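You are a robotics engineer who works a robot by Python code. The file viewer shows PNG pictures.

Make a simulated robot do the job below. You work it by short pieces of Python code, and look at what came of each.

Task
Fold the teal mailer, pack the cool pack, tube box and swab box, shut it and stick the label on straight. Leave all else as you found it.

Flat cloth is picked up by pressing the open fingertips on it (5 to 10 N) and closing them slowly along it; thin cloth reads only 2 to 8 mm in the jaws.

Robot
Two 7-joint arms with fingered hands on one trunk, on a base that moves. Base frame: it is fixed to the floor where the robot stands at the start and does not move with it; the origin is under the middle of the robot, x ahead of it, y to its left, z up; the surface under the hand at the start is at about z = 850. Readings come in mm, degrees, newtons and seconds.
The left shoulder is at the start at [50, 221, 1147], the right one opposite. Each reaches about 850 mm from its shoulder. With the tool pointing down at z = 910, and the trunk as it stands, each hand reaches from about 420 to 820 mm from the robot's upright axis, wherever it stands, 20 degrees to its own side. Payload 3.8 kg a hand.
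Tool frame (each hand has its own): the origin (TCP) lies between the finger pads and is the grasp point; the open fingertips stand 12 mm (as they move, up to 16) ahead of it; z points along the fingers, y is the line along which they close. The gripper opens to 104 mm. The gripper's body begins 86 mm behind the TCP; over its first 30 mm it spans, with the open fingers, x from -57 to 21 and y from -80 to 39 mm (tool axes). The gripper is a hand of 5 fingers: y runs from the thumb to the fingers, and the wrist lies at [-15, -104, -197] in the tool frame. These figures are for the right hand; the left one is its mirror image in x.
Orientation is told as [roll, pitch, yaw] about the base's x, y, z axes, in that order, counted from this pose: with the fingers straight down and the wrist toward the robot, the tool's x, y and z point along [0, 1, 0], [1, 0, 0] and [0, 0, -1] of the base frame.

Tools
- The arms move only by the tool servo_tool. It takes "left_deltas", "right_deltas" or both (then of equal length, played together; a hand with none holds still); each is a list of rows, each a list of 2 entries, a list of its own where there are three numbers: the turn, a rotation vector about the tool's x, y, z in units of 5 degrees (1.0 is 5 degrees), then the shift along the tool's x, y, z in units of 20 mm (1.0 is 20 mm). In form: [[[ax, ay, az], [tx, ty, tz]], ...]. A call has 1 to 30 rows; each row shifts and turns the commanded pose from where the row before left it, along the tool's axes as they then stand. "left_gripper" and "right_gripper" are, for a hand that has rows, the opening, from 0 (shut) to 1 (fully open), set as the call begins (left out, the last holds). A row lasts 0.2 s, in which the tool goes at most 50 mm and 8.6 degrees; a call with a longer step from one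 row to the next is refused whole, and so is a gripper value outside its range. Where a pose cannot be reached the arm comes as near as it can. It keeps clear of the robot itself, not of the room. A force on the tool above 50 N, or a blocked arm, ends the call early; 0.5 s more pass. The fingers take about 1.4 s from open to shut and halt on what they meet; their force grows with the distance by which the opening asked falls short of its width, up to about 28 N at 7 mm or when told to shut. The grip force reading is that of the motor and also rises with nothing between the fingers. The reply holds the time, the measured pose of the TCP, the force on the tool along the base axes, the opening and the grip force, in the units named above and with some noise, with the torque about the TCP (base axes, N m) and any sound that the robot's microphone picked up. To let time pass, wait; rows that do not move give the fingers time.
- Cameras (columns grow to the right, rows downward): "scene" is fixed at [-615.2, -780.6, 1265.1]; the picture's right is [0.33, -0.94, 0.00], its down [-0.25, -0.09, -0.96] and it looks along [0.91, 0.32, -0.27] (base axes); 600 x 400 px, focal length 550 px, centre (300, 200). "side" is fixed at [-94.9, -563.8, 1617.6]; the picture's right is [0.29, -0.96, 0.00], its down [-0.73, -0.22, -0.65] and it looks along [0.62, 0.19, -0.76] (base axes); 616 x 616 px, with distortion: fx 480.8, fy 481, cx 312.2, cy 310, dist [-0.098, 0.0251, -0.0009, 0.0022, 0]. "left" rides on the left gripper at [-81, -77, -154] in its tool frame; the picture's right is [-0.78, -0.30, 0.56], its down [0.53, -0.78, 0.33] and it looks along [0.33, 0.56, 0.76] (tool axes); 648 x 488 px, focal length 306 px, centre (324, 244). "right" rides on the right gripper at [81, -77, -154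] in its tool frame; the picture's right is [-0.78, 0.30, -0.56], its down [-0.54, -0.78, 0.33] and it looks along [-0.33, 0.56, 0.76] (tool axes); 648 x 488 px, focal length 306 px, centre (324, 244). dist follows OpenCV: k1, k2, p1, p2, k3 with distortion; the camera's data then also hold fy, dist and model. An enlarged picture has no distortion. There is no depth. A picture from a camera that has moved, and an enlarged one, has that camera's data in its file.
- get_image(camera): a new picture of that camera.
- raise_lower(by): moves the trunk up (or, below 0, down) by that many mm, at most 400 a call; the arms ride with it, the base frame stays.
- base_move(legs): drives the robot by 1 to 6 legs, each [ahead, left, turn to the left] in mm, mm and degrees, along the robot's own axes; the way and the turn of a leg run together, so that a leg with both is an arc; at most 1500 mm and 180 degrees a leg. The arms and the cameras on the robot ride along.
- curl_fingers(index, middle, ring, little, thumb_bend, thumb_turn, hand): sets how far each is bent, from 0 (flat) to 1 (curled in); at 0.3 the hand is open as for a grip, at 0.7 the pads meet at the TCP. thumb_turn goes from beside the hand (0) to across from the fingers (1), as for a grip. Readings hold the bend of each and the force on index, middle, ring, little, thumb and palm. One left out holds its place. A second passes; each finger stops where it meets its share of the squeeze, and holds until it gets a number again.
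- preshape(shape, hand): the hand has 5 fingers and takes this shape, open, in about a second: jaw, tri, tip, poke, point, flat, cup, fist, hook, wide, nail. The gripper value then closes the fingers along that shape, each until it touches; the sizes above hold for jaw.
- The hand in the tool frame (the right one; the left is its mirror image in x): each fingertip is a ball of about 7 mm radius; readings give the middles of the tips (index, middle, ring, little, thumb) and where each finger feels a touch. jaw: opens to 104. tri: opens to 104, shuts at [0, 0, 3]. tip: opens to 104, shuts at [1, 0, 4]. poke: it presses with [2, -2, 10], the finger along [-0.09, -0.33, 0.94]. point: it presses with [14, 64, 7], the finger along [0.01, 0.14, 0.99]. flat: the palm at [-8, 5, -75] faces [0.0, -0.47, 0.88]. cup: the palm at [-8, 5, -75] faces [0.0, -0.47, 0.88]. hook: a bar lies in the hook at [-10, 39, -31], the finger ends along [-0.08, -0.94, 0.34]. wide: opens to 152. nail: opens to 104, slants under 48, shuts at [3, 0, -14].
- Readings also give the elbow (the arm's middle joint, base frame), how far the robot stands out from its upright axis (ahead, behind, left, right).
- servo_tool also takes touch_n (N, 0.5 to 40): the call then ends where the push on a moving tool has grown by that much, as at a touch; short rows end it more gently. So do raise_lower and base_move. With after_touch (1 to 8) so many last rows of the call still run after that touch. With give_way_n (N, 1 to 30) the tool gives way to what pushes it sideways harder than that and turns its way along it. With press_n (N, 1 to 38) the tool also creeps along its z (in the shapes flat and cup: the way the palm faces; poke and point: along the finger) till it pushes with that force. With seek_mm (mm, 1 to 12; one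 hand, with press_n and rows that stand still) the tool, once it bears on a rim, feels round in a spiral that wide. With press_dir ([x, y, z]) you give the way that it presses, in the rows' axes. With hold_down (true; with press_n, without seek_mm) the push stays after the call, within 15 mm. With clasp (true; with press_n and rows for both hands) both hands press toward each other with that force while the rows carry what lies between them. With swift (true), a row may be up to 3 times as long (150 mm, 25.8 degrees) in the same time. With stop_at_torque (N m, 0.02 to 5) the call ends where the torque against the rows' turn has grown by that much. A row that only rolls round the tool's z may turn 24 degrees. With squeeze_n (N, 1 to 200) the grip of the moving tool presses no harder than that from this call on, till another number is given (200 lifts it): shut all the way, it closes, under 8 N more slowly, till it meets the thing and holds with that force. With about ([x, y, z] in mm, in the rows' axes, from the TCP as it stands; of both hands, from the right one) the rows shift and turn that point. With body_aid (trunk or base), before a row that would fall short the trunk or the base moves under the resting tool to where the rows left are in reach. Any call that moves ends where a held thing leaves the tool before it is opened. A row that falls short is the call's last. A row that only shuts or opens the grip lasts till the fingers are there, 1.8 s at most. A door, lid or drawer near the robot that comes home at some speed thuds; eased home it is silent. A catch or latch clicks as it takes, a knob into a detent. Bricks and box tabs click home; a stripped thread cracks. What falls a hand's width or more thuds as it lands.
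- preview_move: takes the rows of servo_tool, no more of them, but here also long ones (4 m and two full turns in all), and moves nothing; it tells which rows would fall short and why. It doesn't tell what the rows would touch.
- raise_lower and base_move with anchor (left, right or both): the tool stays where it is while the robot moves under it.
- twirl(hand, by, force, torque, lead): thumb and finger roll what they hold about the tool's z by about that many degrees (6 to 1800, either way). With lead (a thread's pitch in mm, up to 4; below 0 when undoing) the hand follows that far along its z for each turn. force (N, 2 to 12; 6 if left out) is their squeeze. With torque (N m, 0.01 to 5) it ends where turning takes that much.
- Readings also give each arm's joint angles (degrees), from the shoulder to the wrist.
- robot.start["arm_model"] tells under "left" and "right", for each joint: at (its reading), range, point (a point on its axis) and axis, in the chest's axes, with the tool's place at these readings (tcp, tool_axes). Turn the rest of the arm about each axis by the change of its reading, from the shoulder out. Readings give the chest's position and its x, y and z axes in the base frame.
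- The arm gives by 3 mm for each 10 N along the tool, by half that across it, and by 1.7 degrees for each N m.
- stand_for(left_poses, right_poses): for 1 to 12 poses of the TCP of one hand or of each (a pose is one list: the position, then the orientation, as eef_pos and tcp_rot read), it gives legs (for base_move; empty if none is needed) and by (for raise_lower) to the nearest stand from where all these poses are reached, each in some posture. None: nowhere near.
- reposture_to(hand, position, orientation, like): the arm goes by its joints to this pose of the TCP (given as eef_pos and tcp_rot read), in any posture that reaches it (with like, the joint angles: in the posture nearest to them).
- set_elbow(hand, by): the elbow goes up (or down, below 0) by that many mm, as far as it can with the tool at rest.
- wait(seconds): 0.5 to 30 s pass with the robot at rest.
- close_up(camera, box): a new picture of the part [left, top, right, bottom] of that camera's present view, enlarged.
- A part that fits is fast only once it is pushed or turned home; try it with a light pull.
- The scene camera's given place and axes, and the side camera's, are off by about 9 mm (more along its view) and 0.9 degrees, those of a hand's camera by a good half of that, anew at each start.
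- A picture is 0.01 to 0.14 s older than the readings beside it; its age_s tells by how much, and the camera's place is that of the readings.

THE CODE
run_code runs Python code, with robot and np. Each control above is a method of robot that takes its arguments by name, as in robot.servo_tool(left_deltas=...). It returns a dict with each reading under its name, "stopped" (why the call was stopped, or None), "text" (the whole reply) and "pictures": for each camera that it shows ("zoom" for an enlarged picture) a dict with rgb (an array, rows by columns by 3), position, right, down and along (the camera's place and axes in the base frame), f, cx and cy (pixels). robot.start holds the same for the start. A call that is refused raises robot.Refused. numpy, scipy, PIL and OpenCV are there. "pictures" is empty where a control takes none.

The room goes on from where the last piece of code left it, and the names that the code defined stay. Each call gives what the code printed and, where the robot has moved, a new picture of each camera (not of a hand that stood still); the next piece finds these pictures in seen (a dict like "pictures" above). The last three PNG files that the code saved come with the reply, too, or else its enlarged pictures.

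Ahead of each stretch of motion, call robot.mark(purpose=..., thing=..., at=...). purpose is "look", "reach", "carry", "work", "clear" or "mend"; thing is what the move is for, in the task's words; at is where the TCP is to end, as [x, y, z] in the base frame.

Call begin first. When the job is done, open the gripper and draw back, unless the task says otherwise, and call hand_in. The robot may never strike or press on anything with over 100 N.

Request:
begin()

```text
The code runs in /workdir/runs/start0.
time: 0.0
left_eef_pos: [497.8, -20.5, 993.2]
left_tcp_rot: [-0.1, 0.0, 0.1]
left_ft_force: [0.2, -0.1, 0.6]
left_moment: [0.02, 0.02, 0.01]
left_grip_width: 103.6
left_gripper_force: 0.1
left_shape: jaw
left_bend: [0.3, 0.3, 0.3, 0.3, 0.3, 0.97]
left_finger forces: [0.0, 0.1, 0.0, 0.1, 0.0, 0.1]
left_fingertips: [[-6.6, 58.2, 2.5], [11.6, 59.3, 3.9], [28.2, 60.7, 0.1], [42.6, 57.0, -19.1], [-0.4, -59.2, 2.0]]
left_joint angles: [55.5, 1.3, -41.4, 108.3, 8.7, -115.1, 44.5]
left_elbow: [282.7, 209.6, 965.3]
right_eef_pos: [419.4, -432.2, 987.4]
right_tcp_rot: [-0.1, 0.0, 0.0]
right_ft_force: [-0.7, -0.5, 0.1]
right_moment: [0.0, -0.01, 0.02]
right_grip_width: 103.5
right_gripper_force: 0.1
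right_shape: jaw
right_bend: [0.3, 0.3, 0.3, 0.3, 0.3, 0.97]
right_finger forces: [0.0, 0.1, 0.0, 0.0, 0.0, 0.1]
right_fingertips: [[6.0, 58.4, 2.9], [-11.1, 59.0, 3.7], [-27.8, 58.9, -0.3], [-42.4, 57.4, -19.8], [0.2, -59.3, 2.1]]
right_joint angles: [31.1, 127.1, -36.5, 122.9, 105.9, -29.9, 15.3]
right_elbow: [9.7, -464.8, 1304.2]
trunk travel left (down, up): [-225.0, 231.0]
robot x, y, heading: [-0.5, 0.3, -0.2]
stands out: [573.0, 316.0, 301.0, 534.0]
chest position: [10.9, 0.4, 1152.3]
chest axes: [[0.99, 0.0, -0.141], [0.0, 1.0, 0.0001], [0.141, -0.0001, 0.99]]
at 0 s; pictures: scene, right, left, side
```

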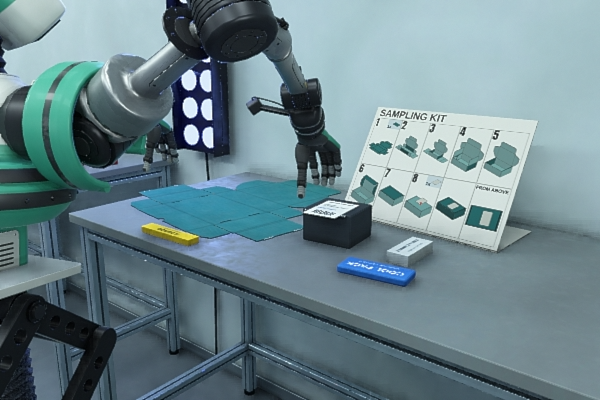

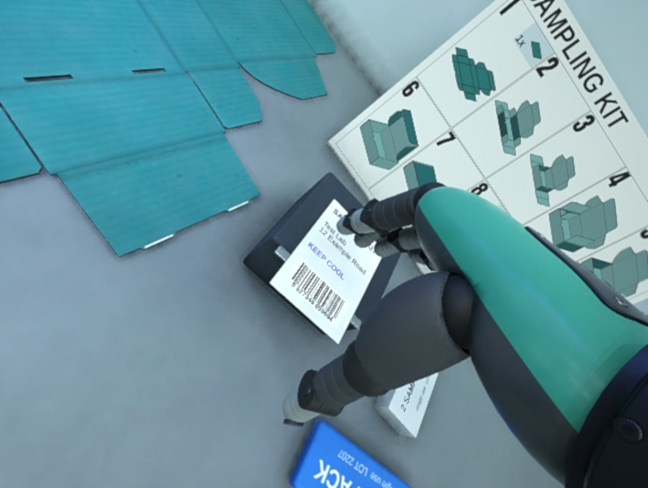

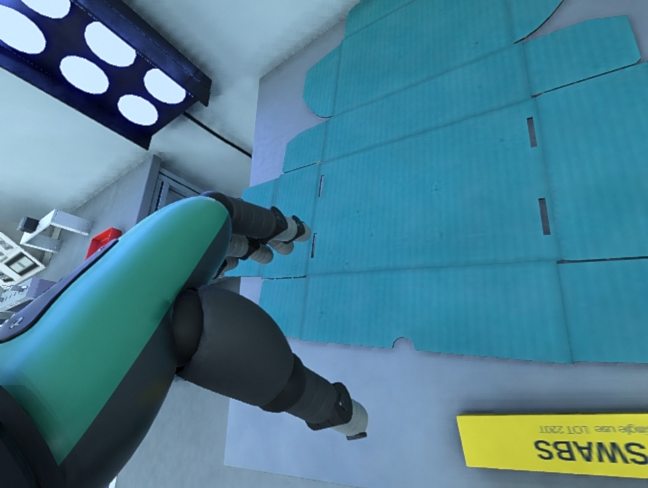

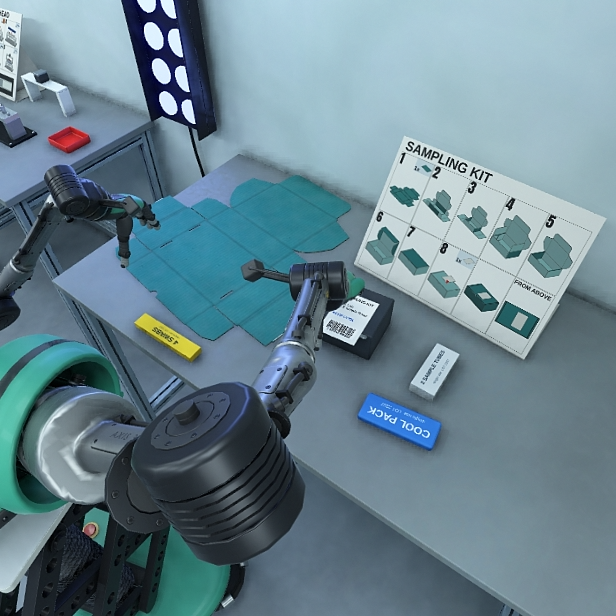

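```python
from PIL import Image
import json
def save(p,name):
    Image.fromarray(p['rgb']).save(name)
r=robot.close_up(camera='side',box=[350,125,610,365]); save(r['pictures']['zoom'],'card.png'); print(r['pictures']['zoom']['rgb'].shape)
r=robot.close_up(camera='side',box=[110,160,370,370]); save(r['pictures']['zoom'],'mailer.png'); zm=r['pictures']['zoom']
r=robot.close_up(camera='scene',box=[340,95,545,260]); save(r['pictures']['zoom'],'card2.png')
print(robot.start.keys())
print(robot.start['arm_model'])
print({k:(v if k!='rgb' else v.shape) for k,v in zm.items()})
```

```text
(616, 616, 3)
dict_keys(['stopped', 'text', 'time', 'left_eef_pos', 'left_tcp_rot', 'left_ft_force', 'left_moment', 'left_grip_width', 'left_gripper_force', 'left_shape', 'left_bend', 'left_finger forces', 'left_fingertips', 'left_joint angles', 'left_elbow', 'right_eef_pos', 'right_tcp_rot', 'right_ft_force', 'right_moment', 'right_grip_width', 'right_gripper_force', 'right_shape', 'right_bend', 'right_finger forces', 'right_fingertips', 'right_joint angles', 'right_elbow', 'trunk travel left (down, up)', 'robot x, y, heading', 'stands out', 'chest position', 'chest axes', 'pictures', 'arm_model'])
{'left': {'at': [55.52, 1.3, -41.4, 108.29, 8.66, -115.08, 44.5], 'range': [[-66.0, 170.0], [-23.0, 147.0], [-147.0, 147.0], [2.0, 144.0], [-164.0, 164.0], [-115.0, 115.0], [-172.0, 172.0]], 'point': [[39.7, 152.2, 0.2], [39.7, 221.2, 0.2], [111.9, 223.2, -49.4], [293.3, 208.3, -147.0], [336.9, 136.2, -77.8], [371.8, -5.4, 90.9], [410.7, -5.4, 52.1]], 'axis': [[0.0, -1.0, 0.0001], [0.566, 0.0001, 0.8244], [-0.8242, -0.0227, 0.5659], [-0.3603, -0.7499, -0.5548], [-0.1562, 0.6349, -0.7567], [-0.4946, -0.7134, -0.4964], [-0.7081, -0.0003, 0.7061]], 'slides': [False, False, False, False, False, False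, False], 'tcp': [502.9, -20.4, -89.7], 'tool_axes': [[-0.0004, 1.0, 0.0001], [0.9901, 0.0004, 0.1406], [0.1406, 0.0001, -0.9901]]}, 'right': {'at': [31.14, 127.08, -36.48, 122.89, 105.9, -29.88, 15.35], 'range': [[-66.0, 170.0], [-23.0, 147.0], [-147.0, 147.0], [2.0, 144.0], [-164.0, 164.0], [-115.0, 115.0], [-172.0, 172.0]], 'point': [[39.7, -151.9, 0.2], [39.7, -221.0, 0.3], [12.4, -290.9, 45.5], [-23.7, -464.5, 151.2], [83.6, -476.2, 135.7], [296.1, -446.7, 75.0], [335.1, -446.7, 36.2]], 'axis': [[0.0, -1.0, 0.0001], [-0.8558, 0.0, -0.5173], [-0.3119, -0.7978, 0.5161], [0.1771, 0.4848, 0.8565], [0.9532, 0.1322, -0.2719], [0.1872, -0.9643, 0.1874], [0.7082, 0.0003, -0.706]], 'slides': [False, False, False, False, False, False, False], 'tcp': [427.3, -431.7, -105.5], 'tool_axes': [[-0.0004, 1.0, 0.0001], [0.99, 0.0003, 0.1408], [0.1408, 0.0002, -0.99]]}}
{'position': array([ -94.9, -563.8, 1617.6]), 'right': array([ 0.2905, -0.9569,  0.    ]), 'down': array([-0.726 , -0.2204, -0.6514]), 'along': array([ 0.6233,  0.1892, -0.7587]), 'f': 1111.4, 'cx': 481.3, 'cy': 415.1, 'age_s': 0.043, 'rgb': (616, 616, 3)}
at 0 s; pictures: card.png, mailer.png, card2.png
```

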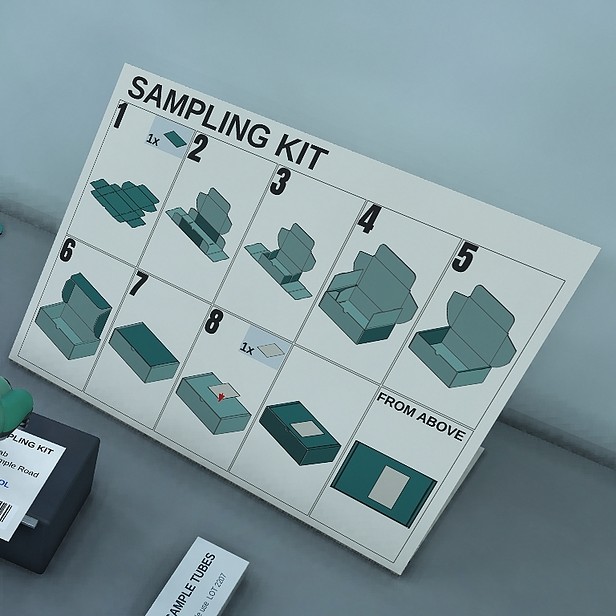

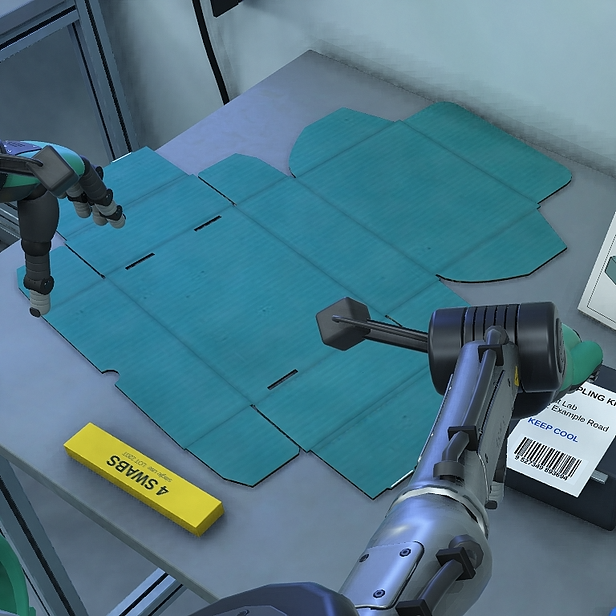

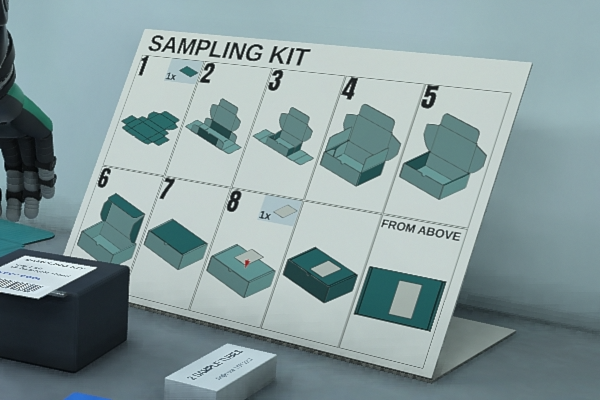

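```python
def zoom(cam,box,name,scale=1.5):
    r=robot.close_up(camera=cam,box=box); p=r['pictures']['zoom']
    im=Image.fromarray(p['rgb']); im=im.resize((int(im.width*scale),int(im.height*scale)),Image.LANCZOS); im.save(name); return p
zoom('side',[385,160,495,260],'c1.png')
zoom('side',[480,200,585,295],'c2.png')
zoom('side',[360,220,470,320],'c3.png')
```

```text
at 0 s; pictures: c1.png, c2.png, c3.png
```

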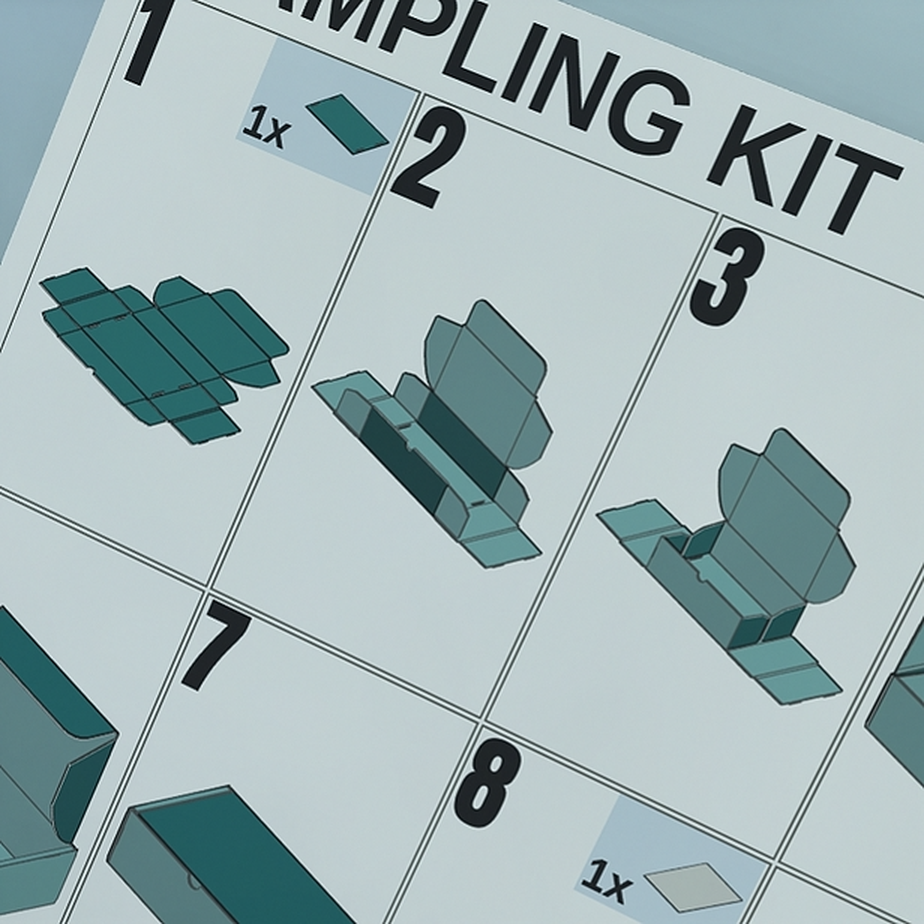

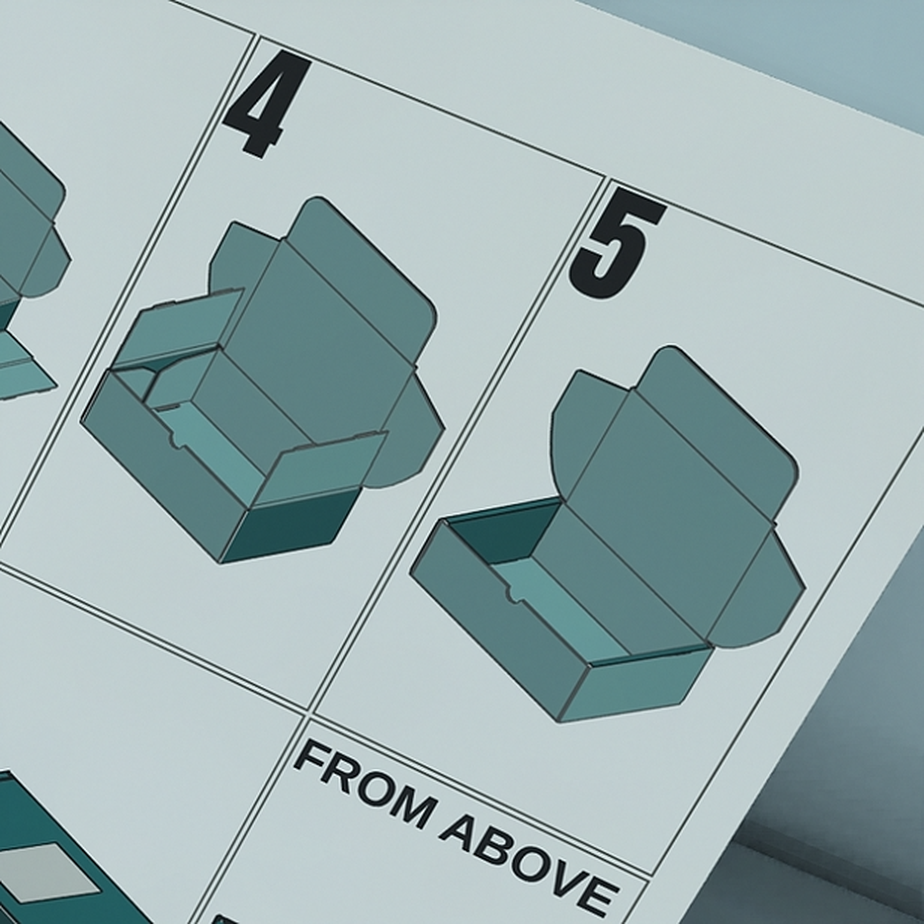

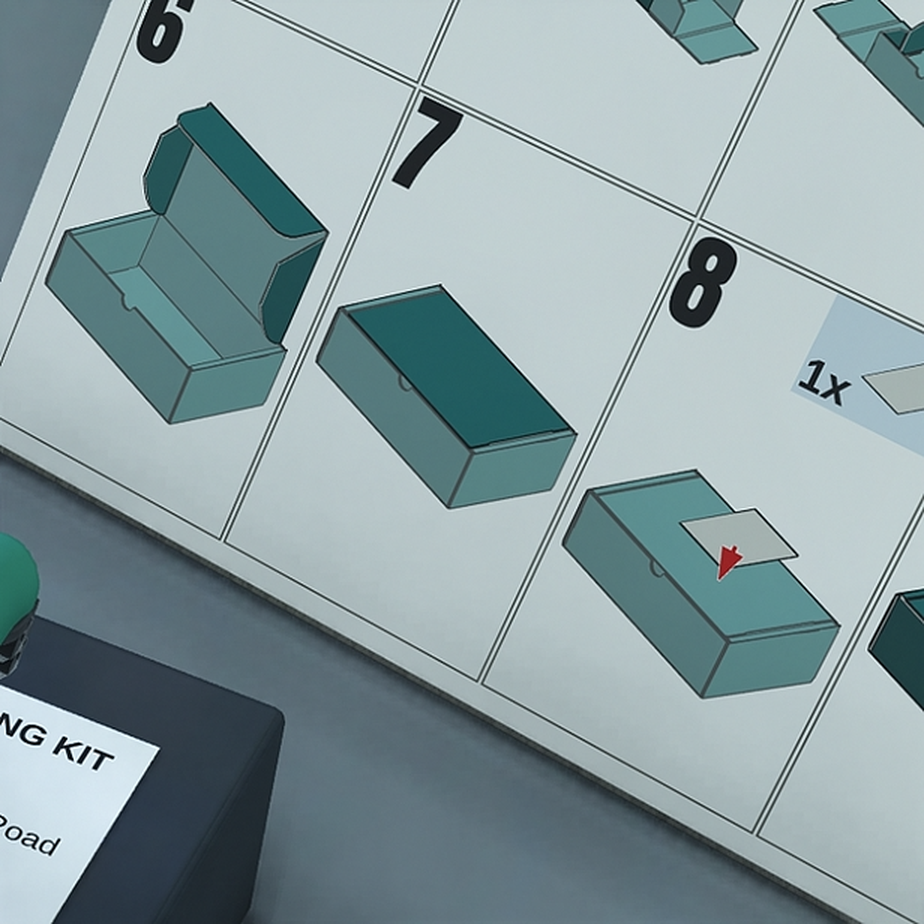

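```python
zoom('side',[450,265,560,360],'c4.png')
zoom('right',[430,20,648,260],'c5.png')
zoom('right',[320,60,520,220],'c6.png')
```

```text
at 0 s; pictures: c4.png, c5.png, c6.png
```

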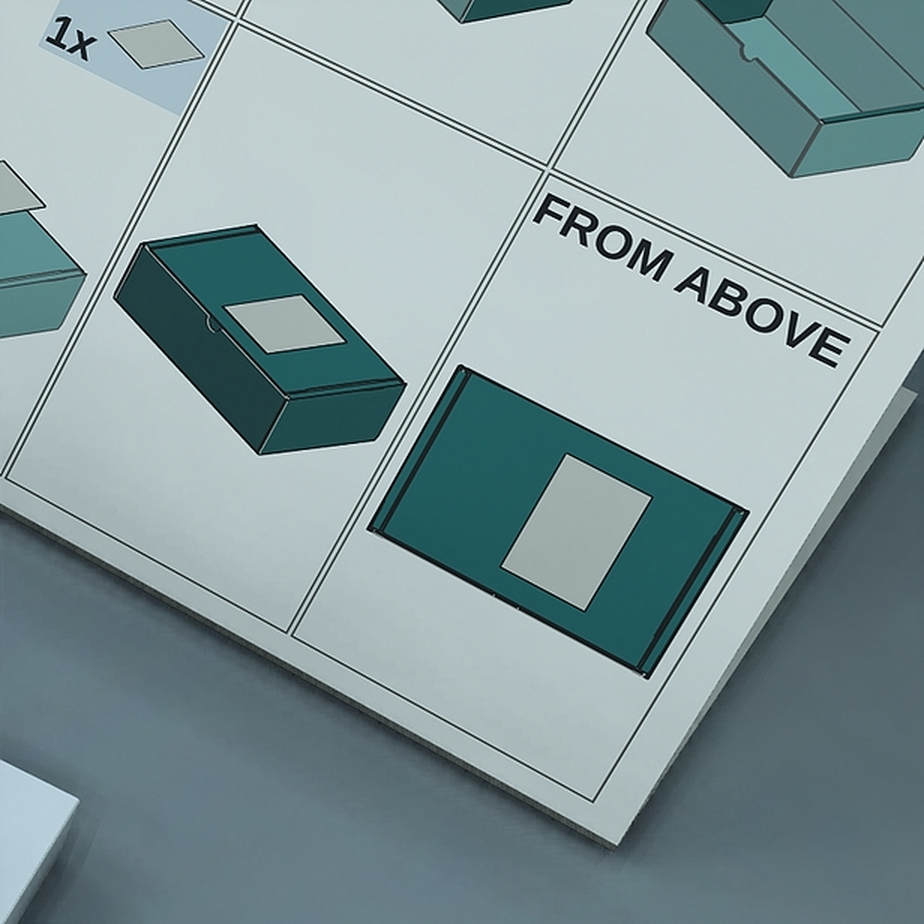

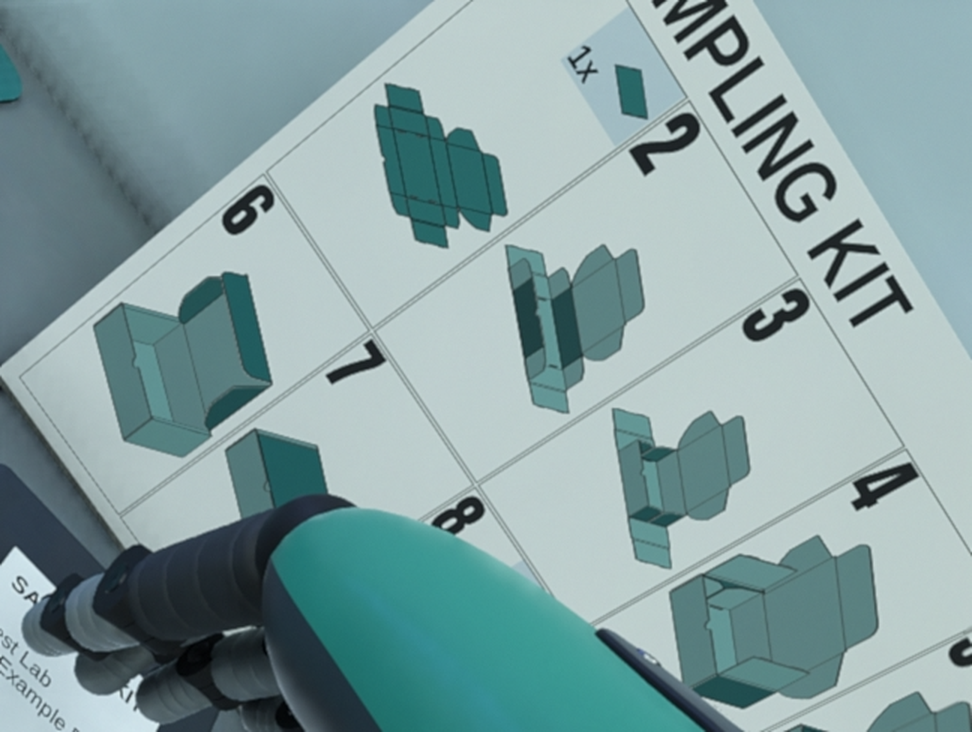

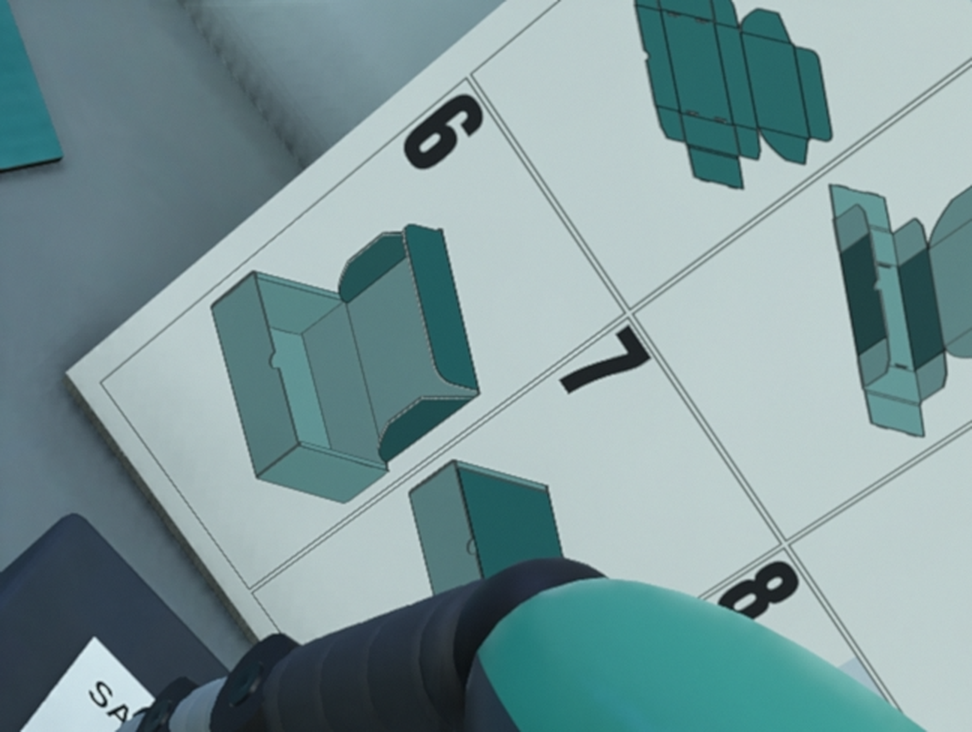

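```python
import cv2
from scipy.spatial.transform import Rotation as Rot
def proj(p,P):
    P=np.atleast_2d(np.asarray(P,float)); d=P-np.asarray(p['position'])
    x=d@np.asarray(p['right']); y=d@np.asarray(p['down']); z=d@np.asarray(p['along'])
    a=x/z; b=y/z
    if p.get('dist') is not None:
        k1,k2,p1,p2,k3=p['dist']; r2=a*a+b*b; s=1+k1*r2+k2*r2*r2+k3*r2**3
        a,b=a*s+2*p1*a*b+p2*(r2+2*a*a), b*s+p1*(r2+2*b*b)+2*p2*a*b
    u=p['cx']+p['f']*a; v=p['cy']+p.get('fy',p['f'])*b
    u[z<=0]=-1e4
    return np.stack([u,v],1)
def ray(p,uv):
    a=(uv[0]-p['cx'])/p['f']; b=(uv[1]-p['cy'])/p.get('fy',p['f'])
    if p.get('dist') is not None:
        a,b=cv2.undistortPoints(np.array([[[a,b]]],float),np.eye(3),np.array(p['dist'],float))[0,0]
    d=a*np.asarray(p['right'])+b*np.asarray(p['down'])+np.asarray(p['along'])
    return d/np.linalg.norm(d)
def onz(p,uv,z):
    d=ray(p,uv); o=np.asarray(p['position'],float); return o+d*(z-o[2])/d[2]
def ortho(p,z,xr,yr,s=1.5,grid=50,name=None):
    # picture: up=+x, left=+y
    xs=np.arange(xr[1],xr[0],-1/s); ys=np.arange(yr[1],yr[0],-1/s)
    X,Y=np.meshgrid(xs,ys,indexing='ij')
    uv=proj(p,np.stack([X.ravel(),Y.ravel(),np.full(X.size,z)],1)).astype(np.float32)
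    im=cv2.remap(p['rgb'],uv[:,0].reshape(X.shape),uv[:,1].reshape(X.shape),cv2.INTER_CUBIC)
    im=np.ascontiguousarray(im)
    if grid:
        for x in range(int(np.ceil(xr[0]/grid))*grid,int(xr[1])+1,grid):
            r=int(round((xr[1]-x)*s)); cv2.putText(im,str(x),(2,r-2),0,0.4,(255,255,0),1)
            for y in range(int(np.ceil(yr[0]/grid))*grid,int(yr[1])+1,grid):
                c=int(round((yr[1]-y)*s)); cv2.drawMarker(im,(c,r),(255,0,0),cv2.MARKER_CROSS,6,1)
        for y in range(int(np.ceil(yr[0]/grid))*grid,int(yr[1])+1,grid):
            c=int(round((yr[1]-y)*s)); cv2.putText(im,str(y),(c+2,12),0,0.4,(255,255,0),1)
    if name: Image.fromarray(im).save(name)
    return im
P0=robot.start['pictures']
print({k:(v if k!='rgb' else v.shape) for k,v in P0['side'].items()})
zs=robot.close_up(camera='side',box=[100,150,380,380])['pictures']['zoom']
ortho(zs,852,(300,920),(-450,250),1.5,name='o1.png')
zl=robot.close_up(camera='left',box=[200,0,648,400])['pictures']['zoom']
ortho(P0['left'],852,(300,920),(-450,250),1.5,name='o2.png')
ortho(P0['right'],852,(300,920),(-650,50),1.5,name='o3.png');
```

```text
{'position': array([ -94.9, -563.8, 1617.6]), 'right': array([ 0.2905, -0.9569,  0.    ]), 'down': array([-0.726 , -0.2204, -0.6514]), 'along': array([ 0.6233,  0.1892, -0.7587]), 'f': 480.8, 'cx': 312.2, 'cy': 310.0, 'fy': 481.0, 'dist': array([-0.098 ,  0.0251, -0.0009,  0.0022,  0.    ]), 'model': 'radial', 'age_s': 0.043, 'rgb': (616, 616, 3)}
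at 0 s; pictures: o1.png, o2.png, o3.png
```

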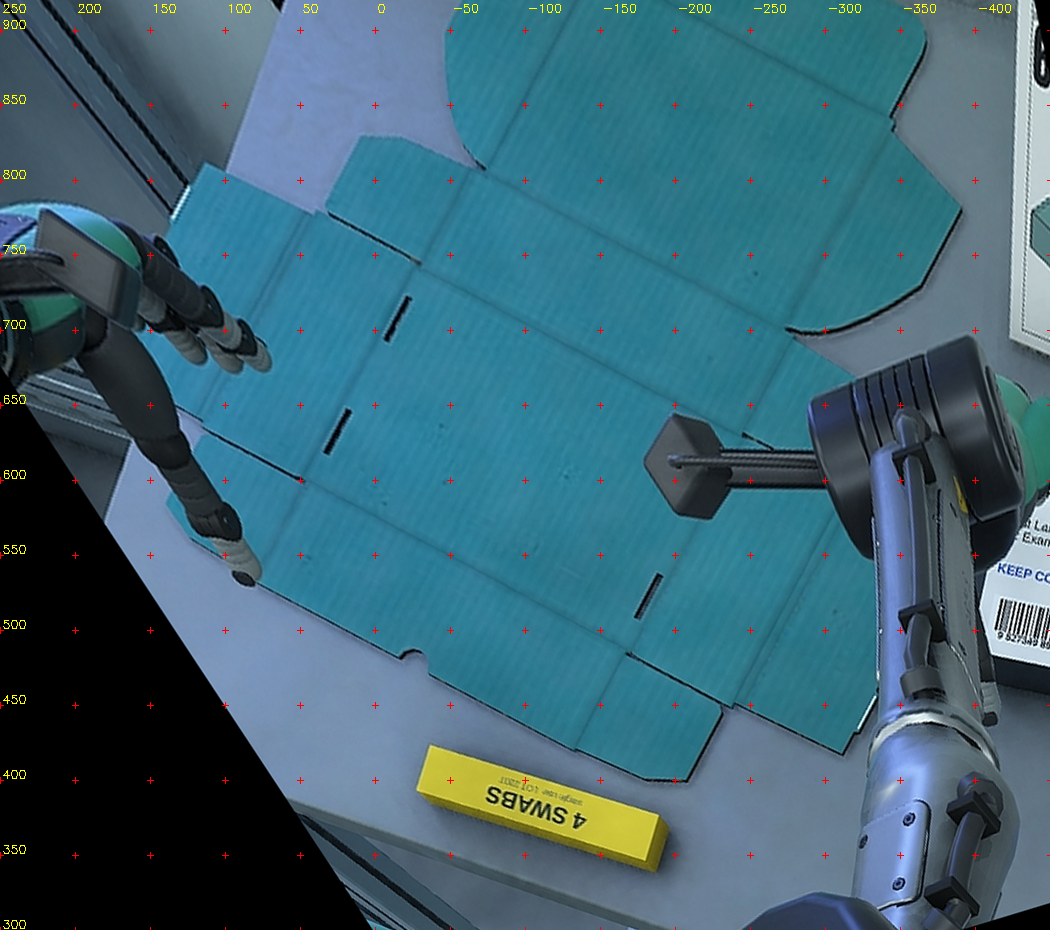

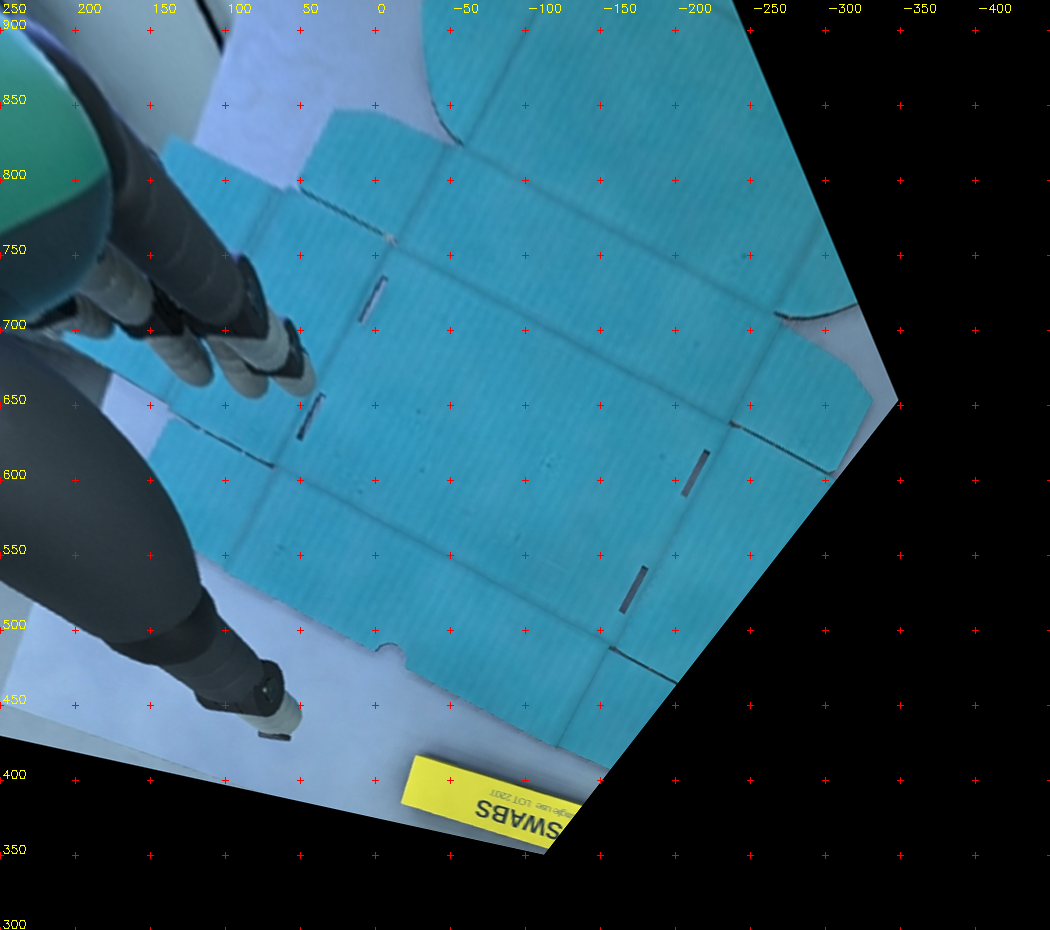

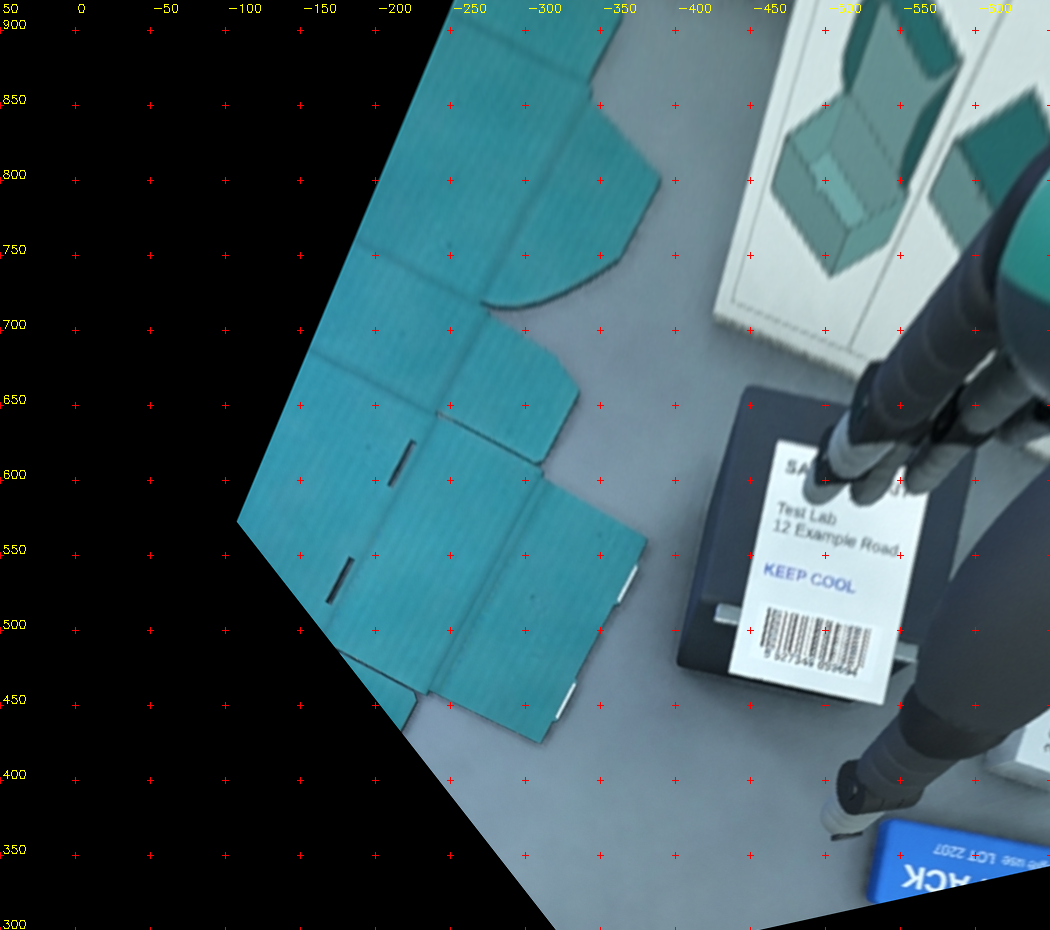

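```python
zs1=zoom('scene',[120,165,240,245],'s1.png',2)
zs2=zoom('scene',[210,170,330,250],'s2.png',2)
zs3=zoom('scene',[280,160,400,250],'s3.png',2)
```

```text
at 0 s; pictures: s1.png, s2.png, s3.png
```

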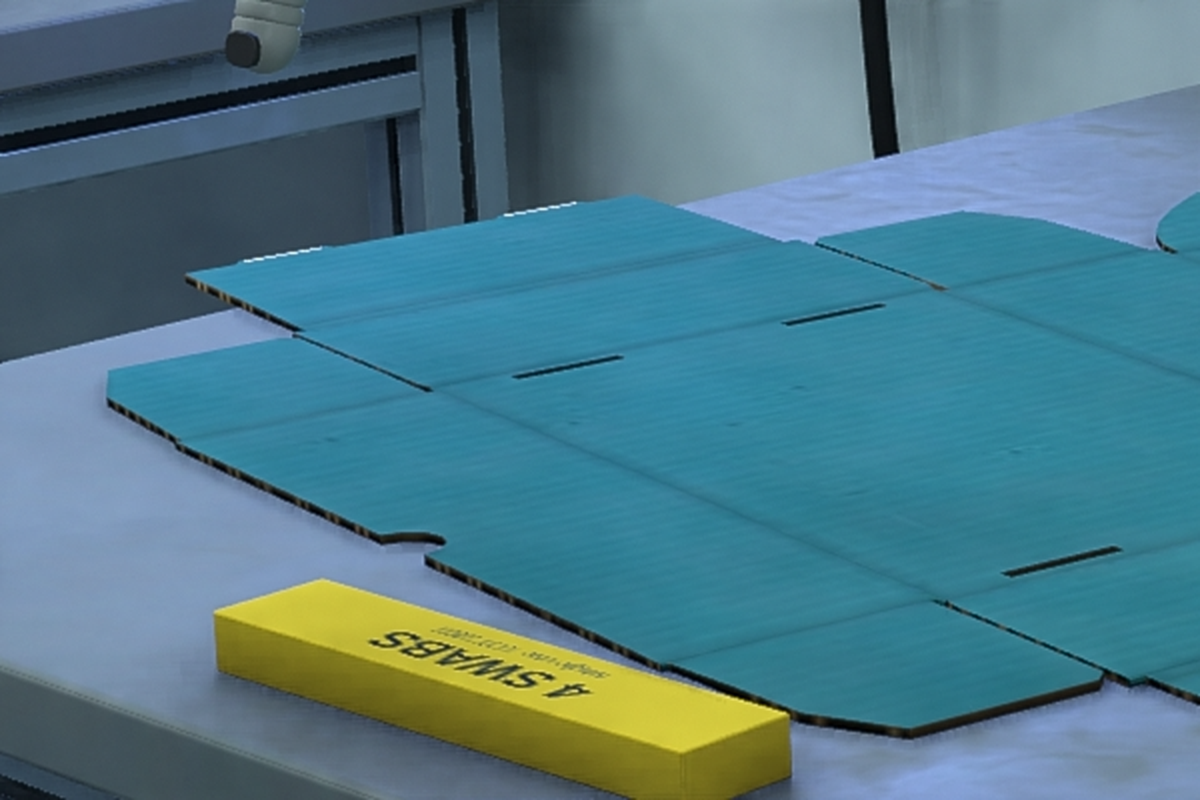

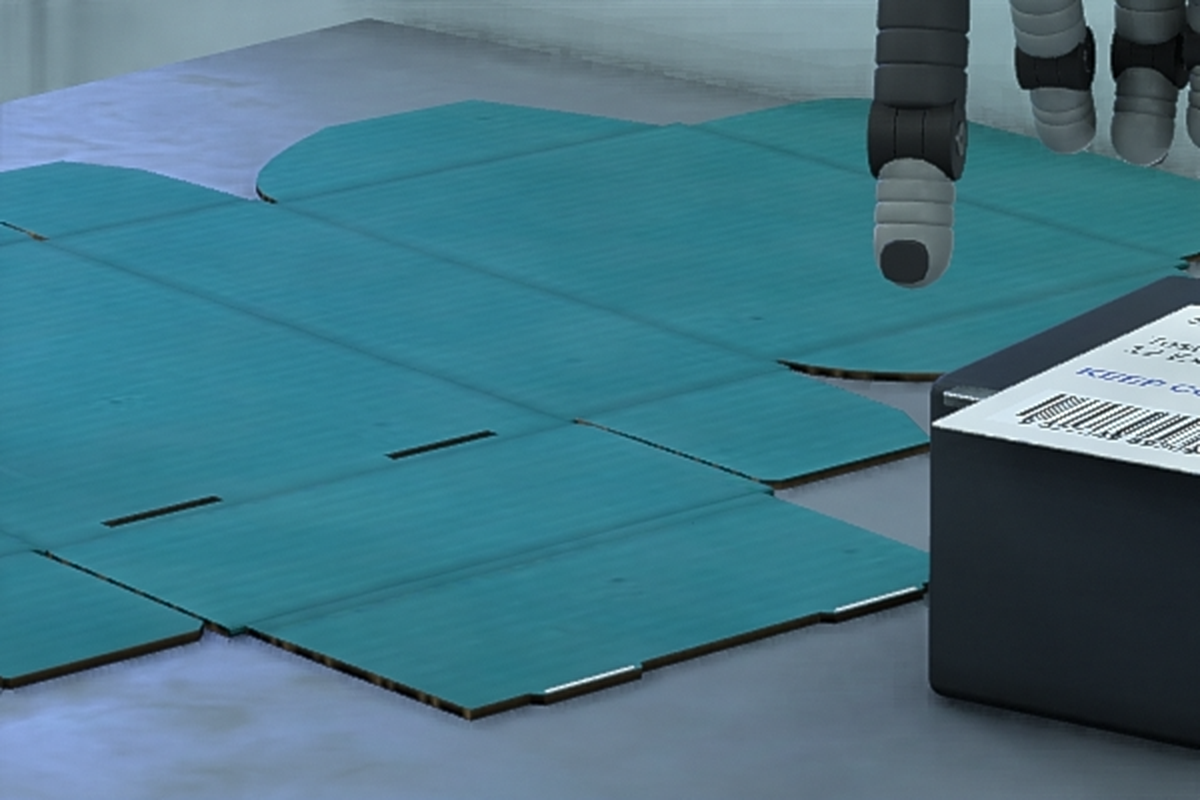

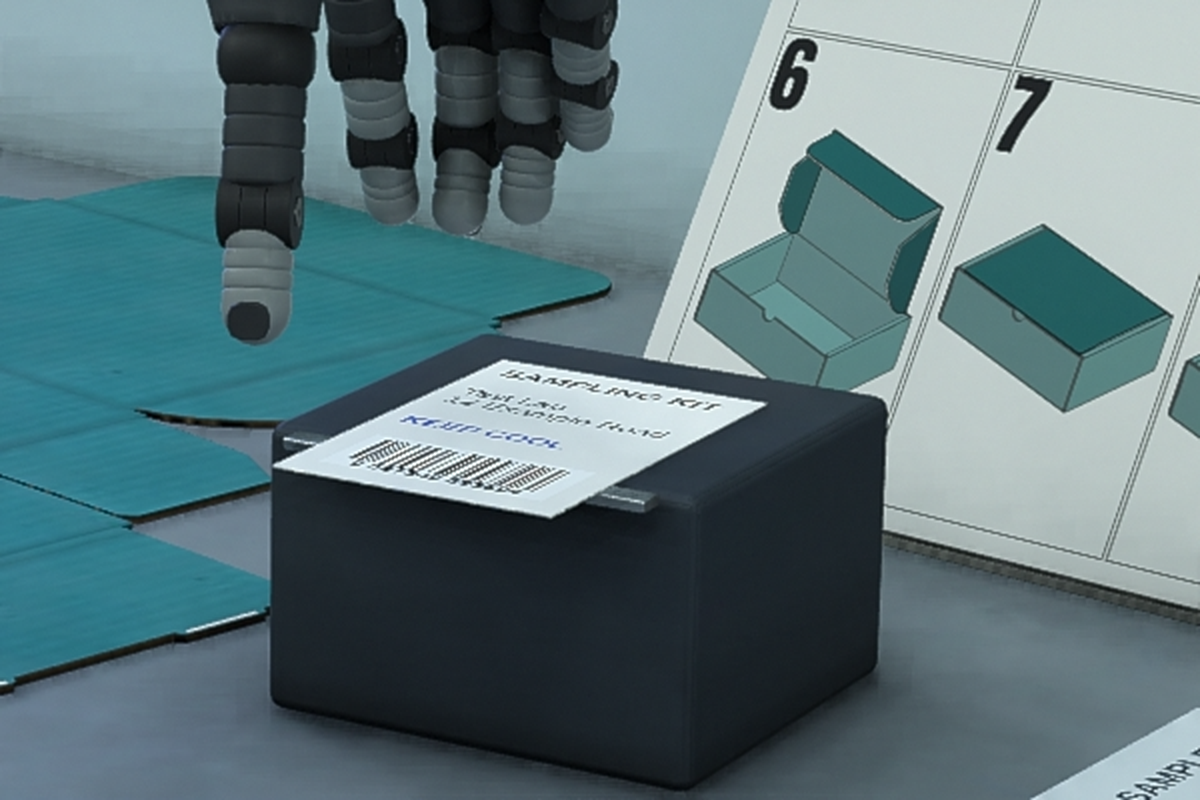

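```python
zr1=zoom('right',[90,110,290,270],'r1.png',1.6)
zl1=zoom('left',[360,230,600,400],'l1.png',1.6)
zr2=zoom('right',[220,160,420,350],'r2.png',1.6)
```

```text
at 0 s; pictures: r1.png, l1.png, r2.png
```

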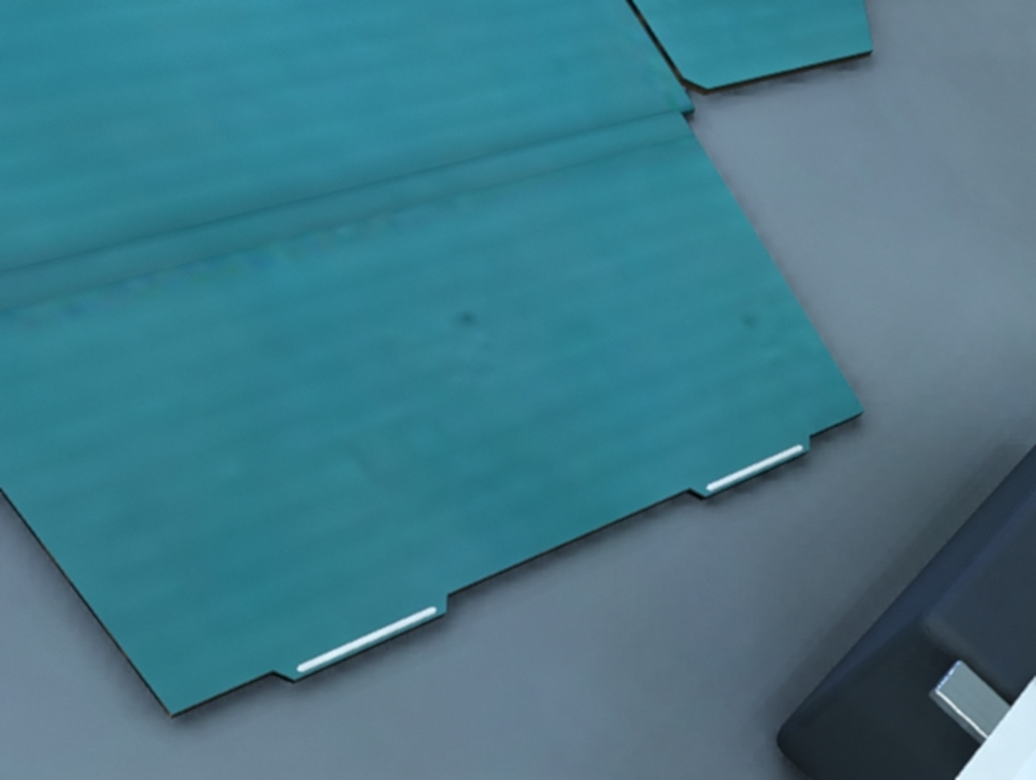

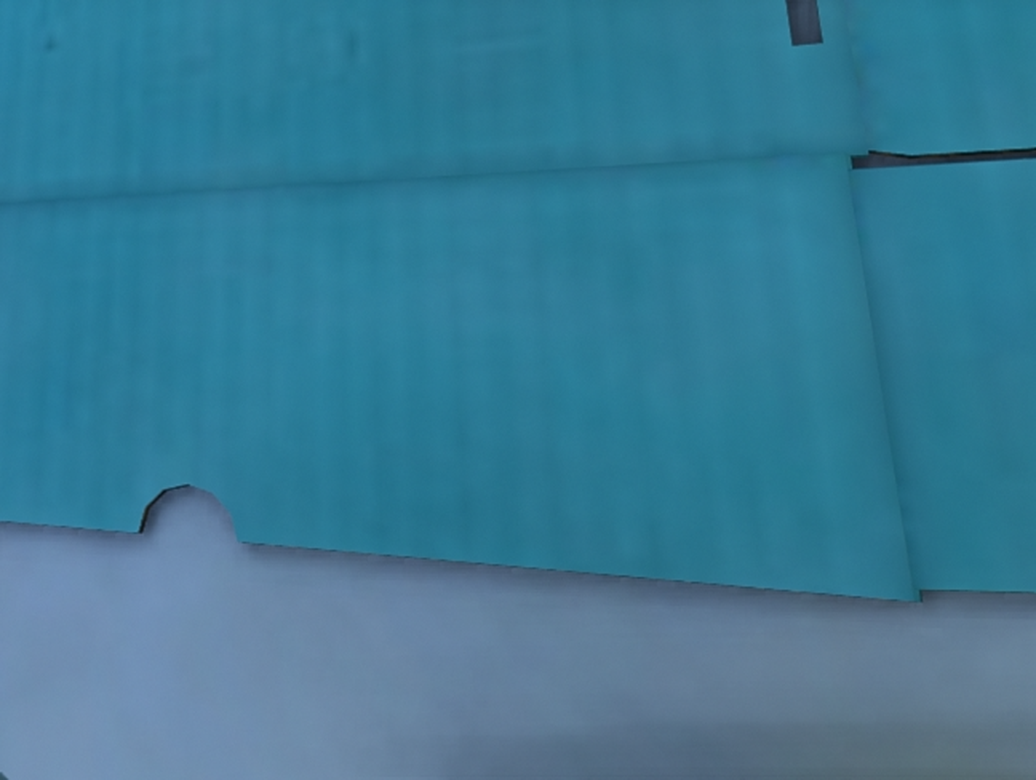

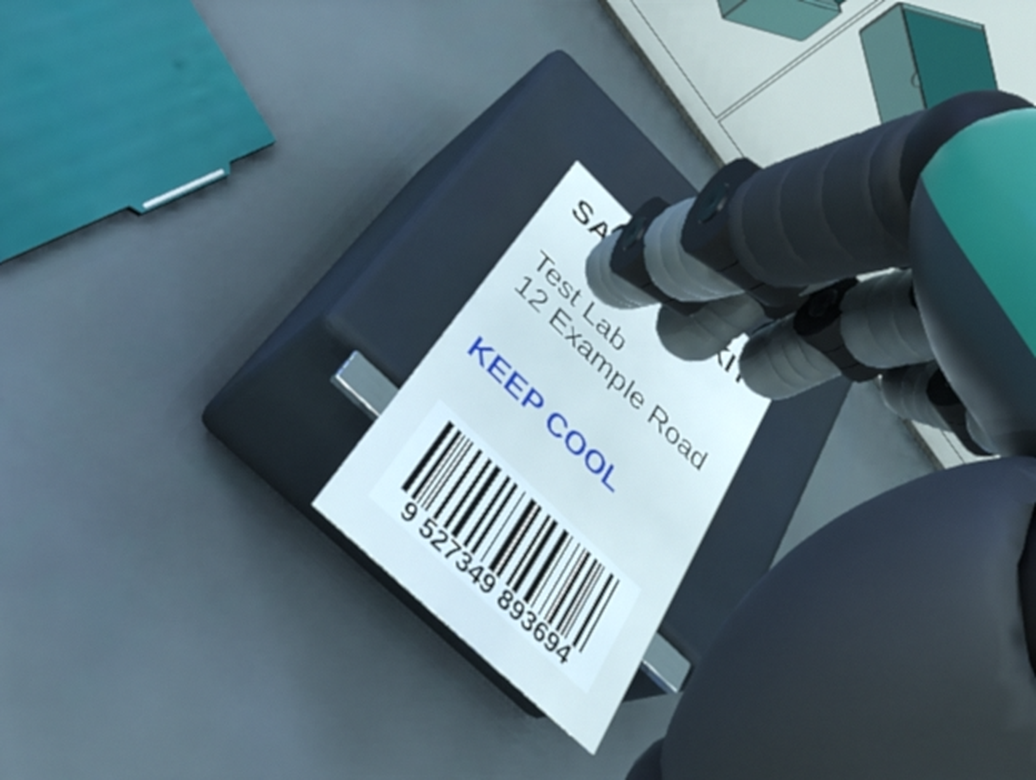

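```python
zd1=zoom('side',[110,180,240,310],'d1.png',1.6)
zd2=zoom('side',[170,240,300,370],'d2.png',1.6)
zd3=zoom('side',[220,160,360,300],'d3.png',1.6)
```

```text
at 0 s; pictures: d1.png, d2.png, d3.png
```

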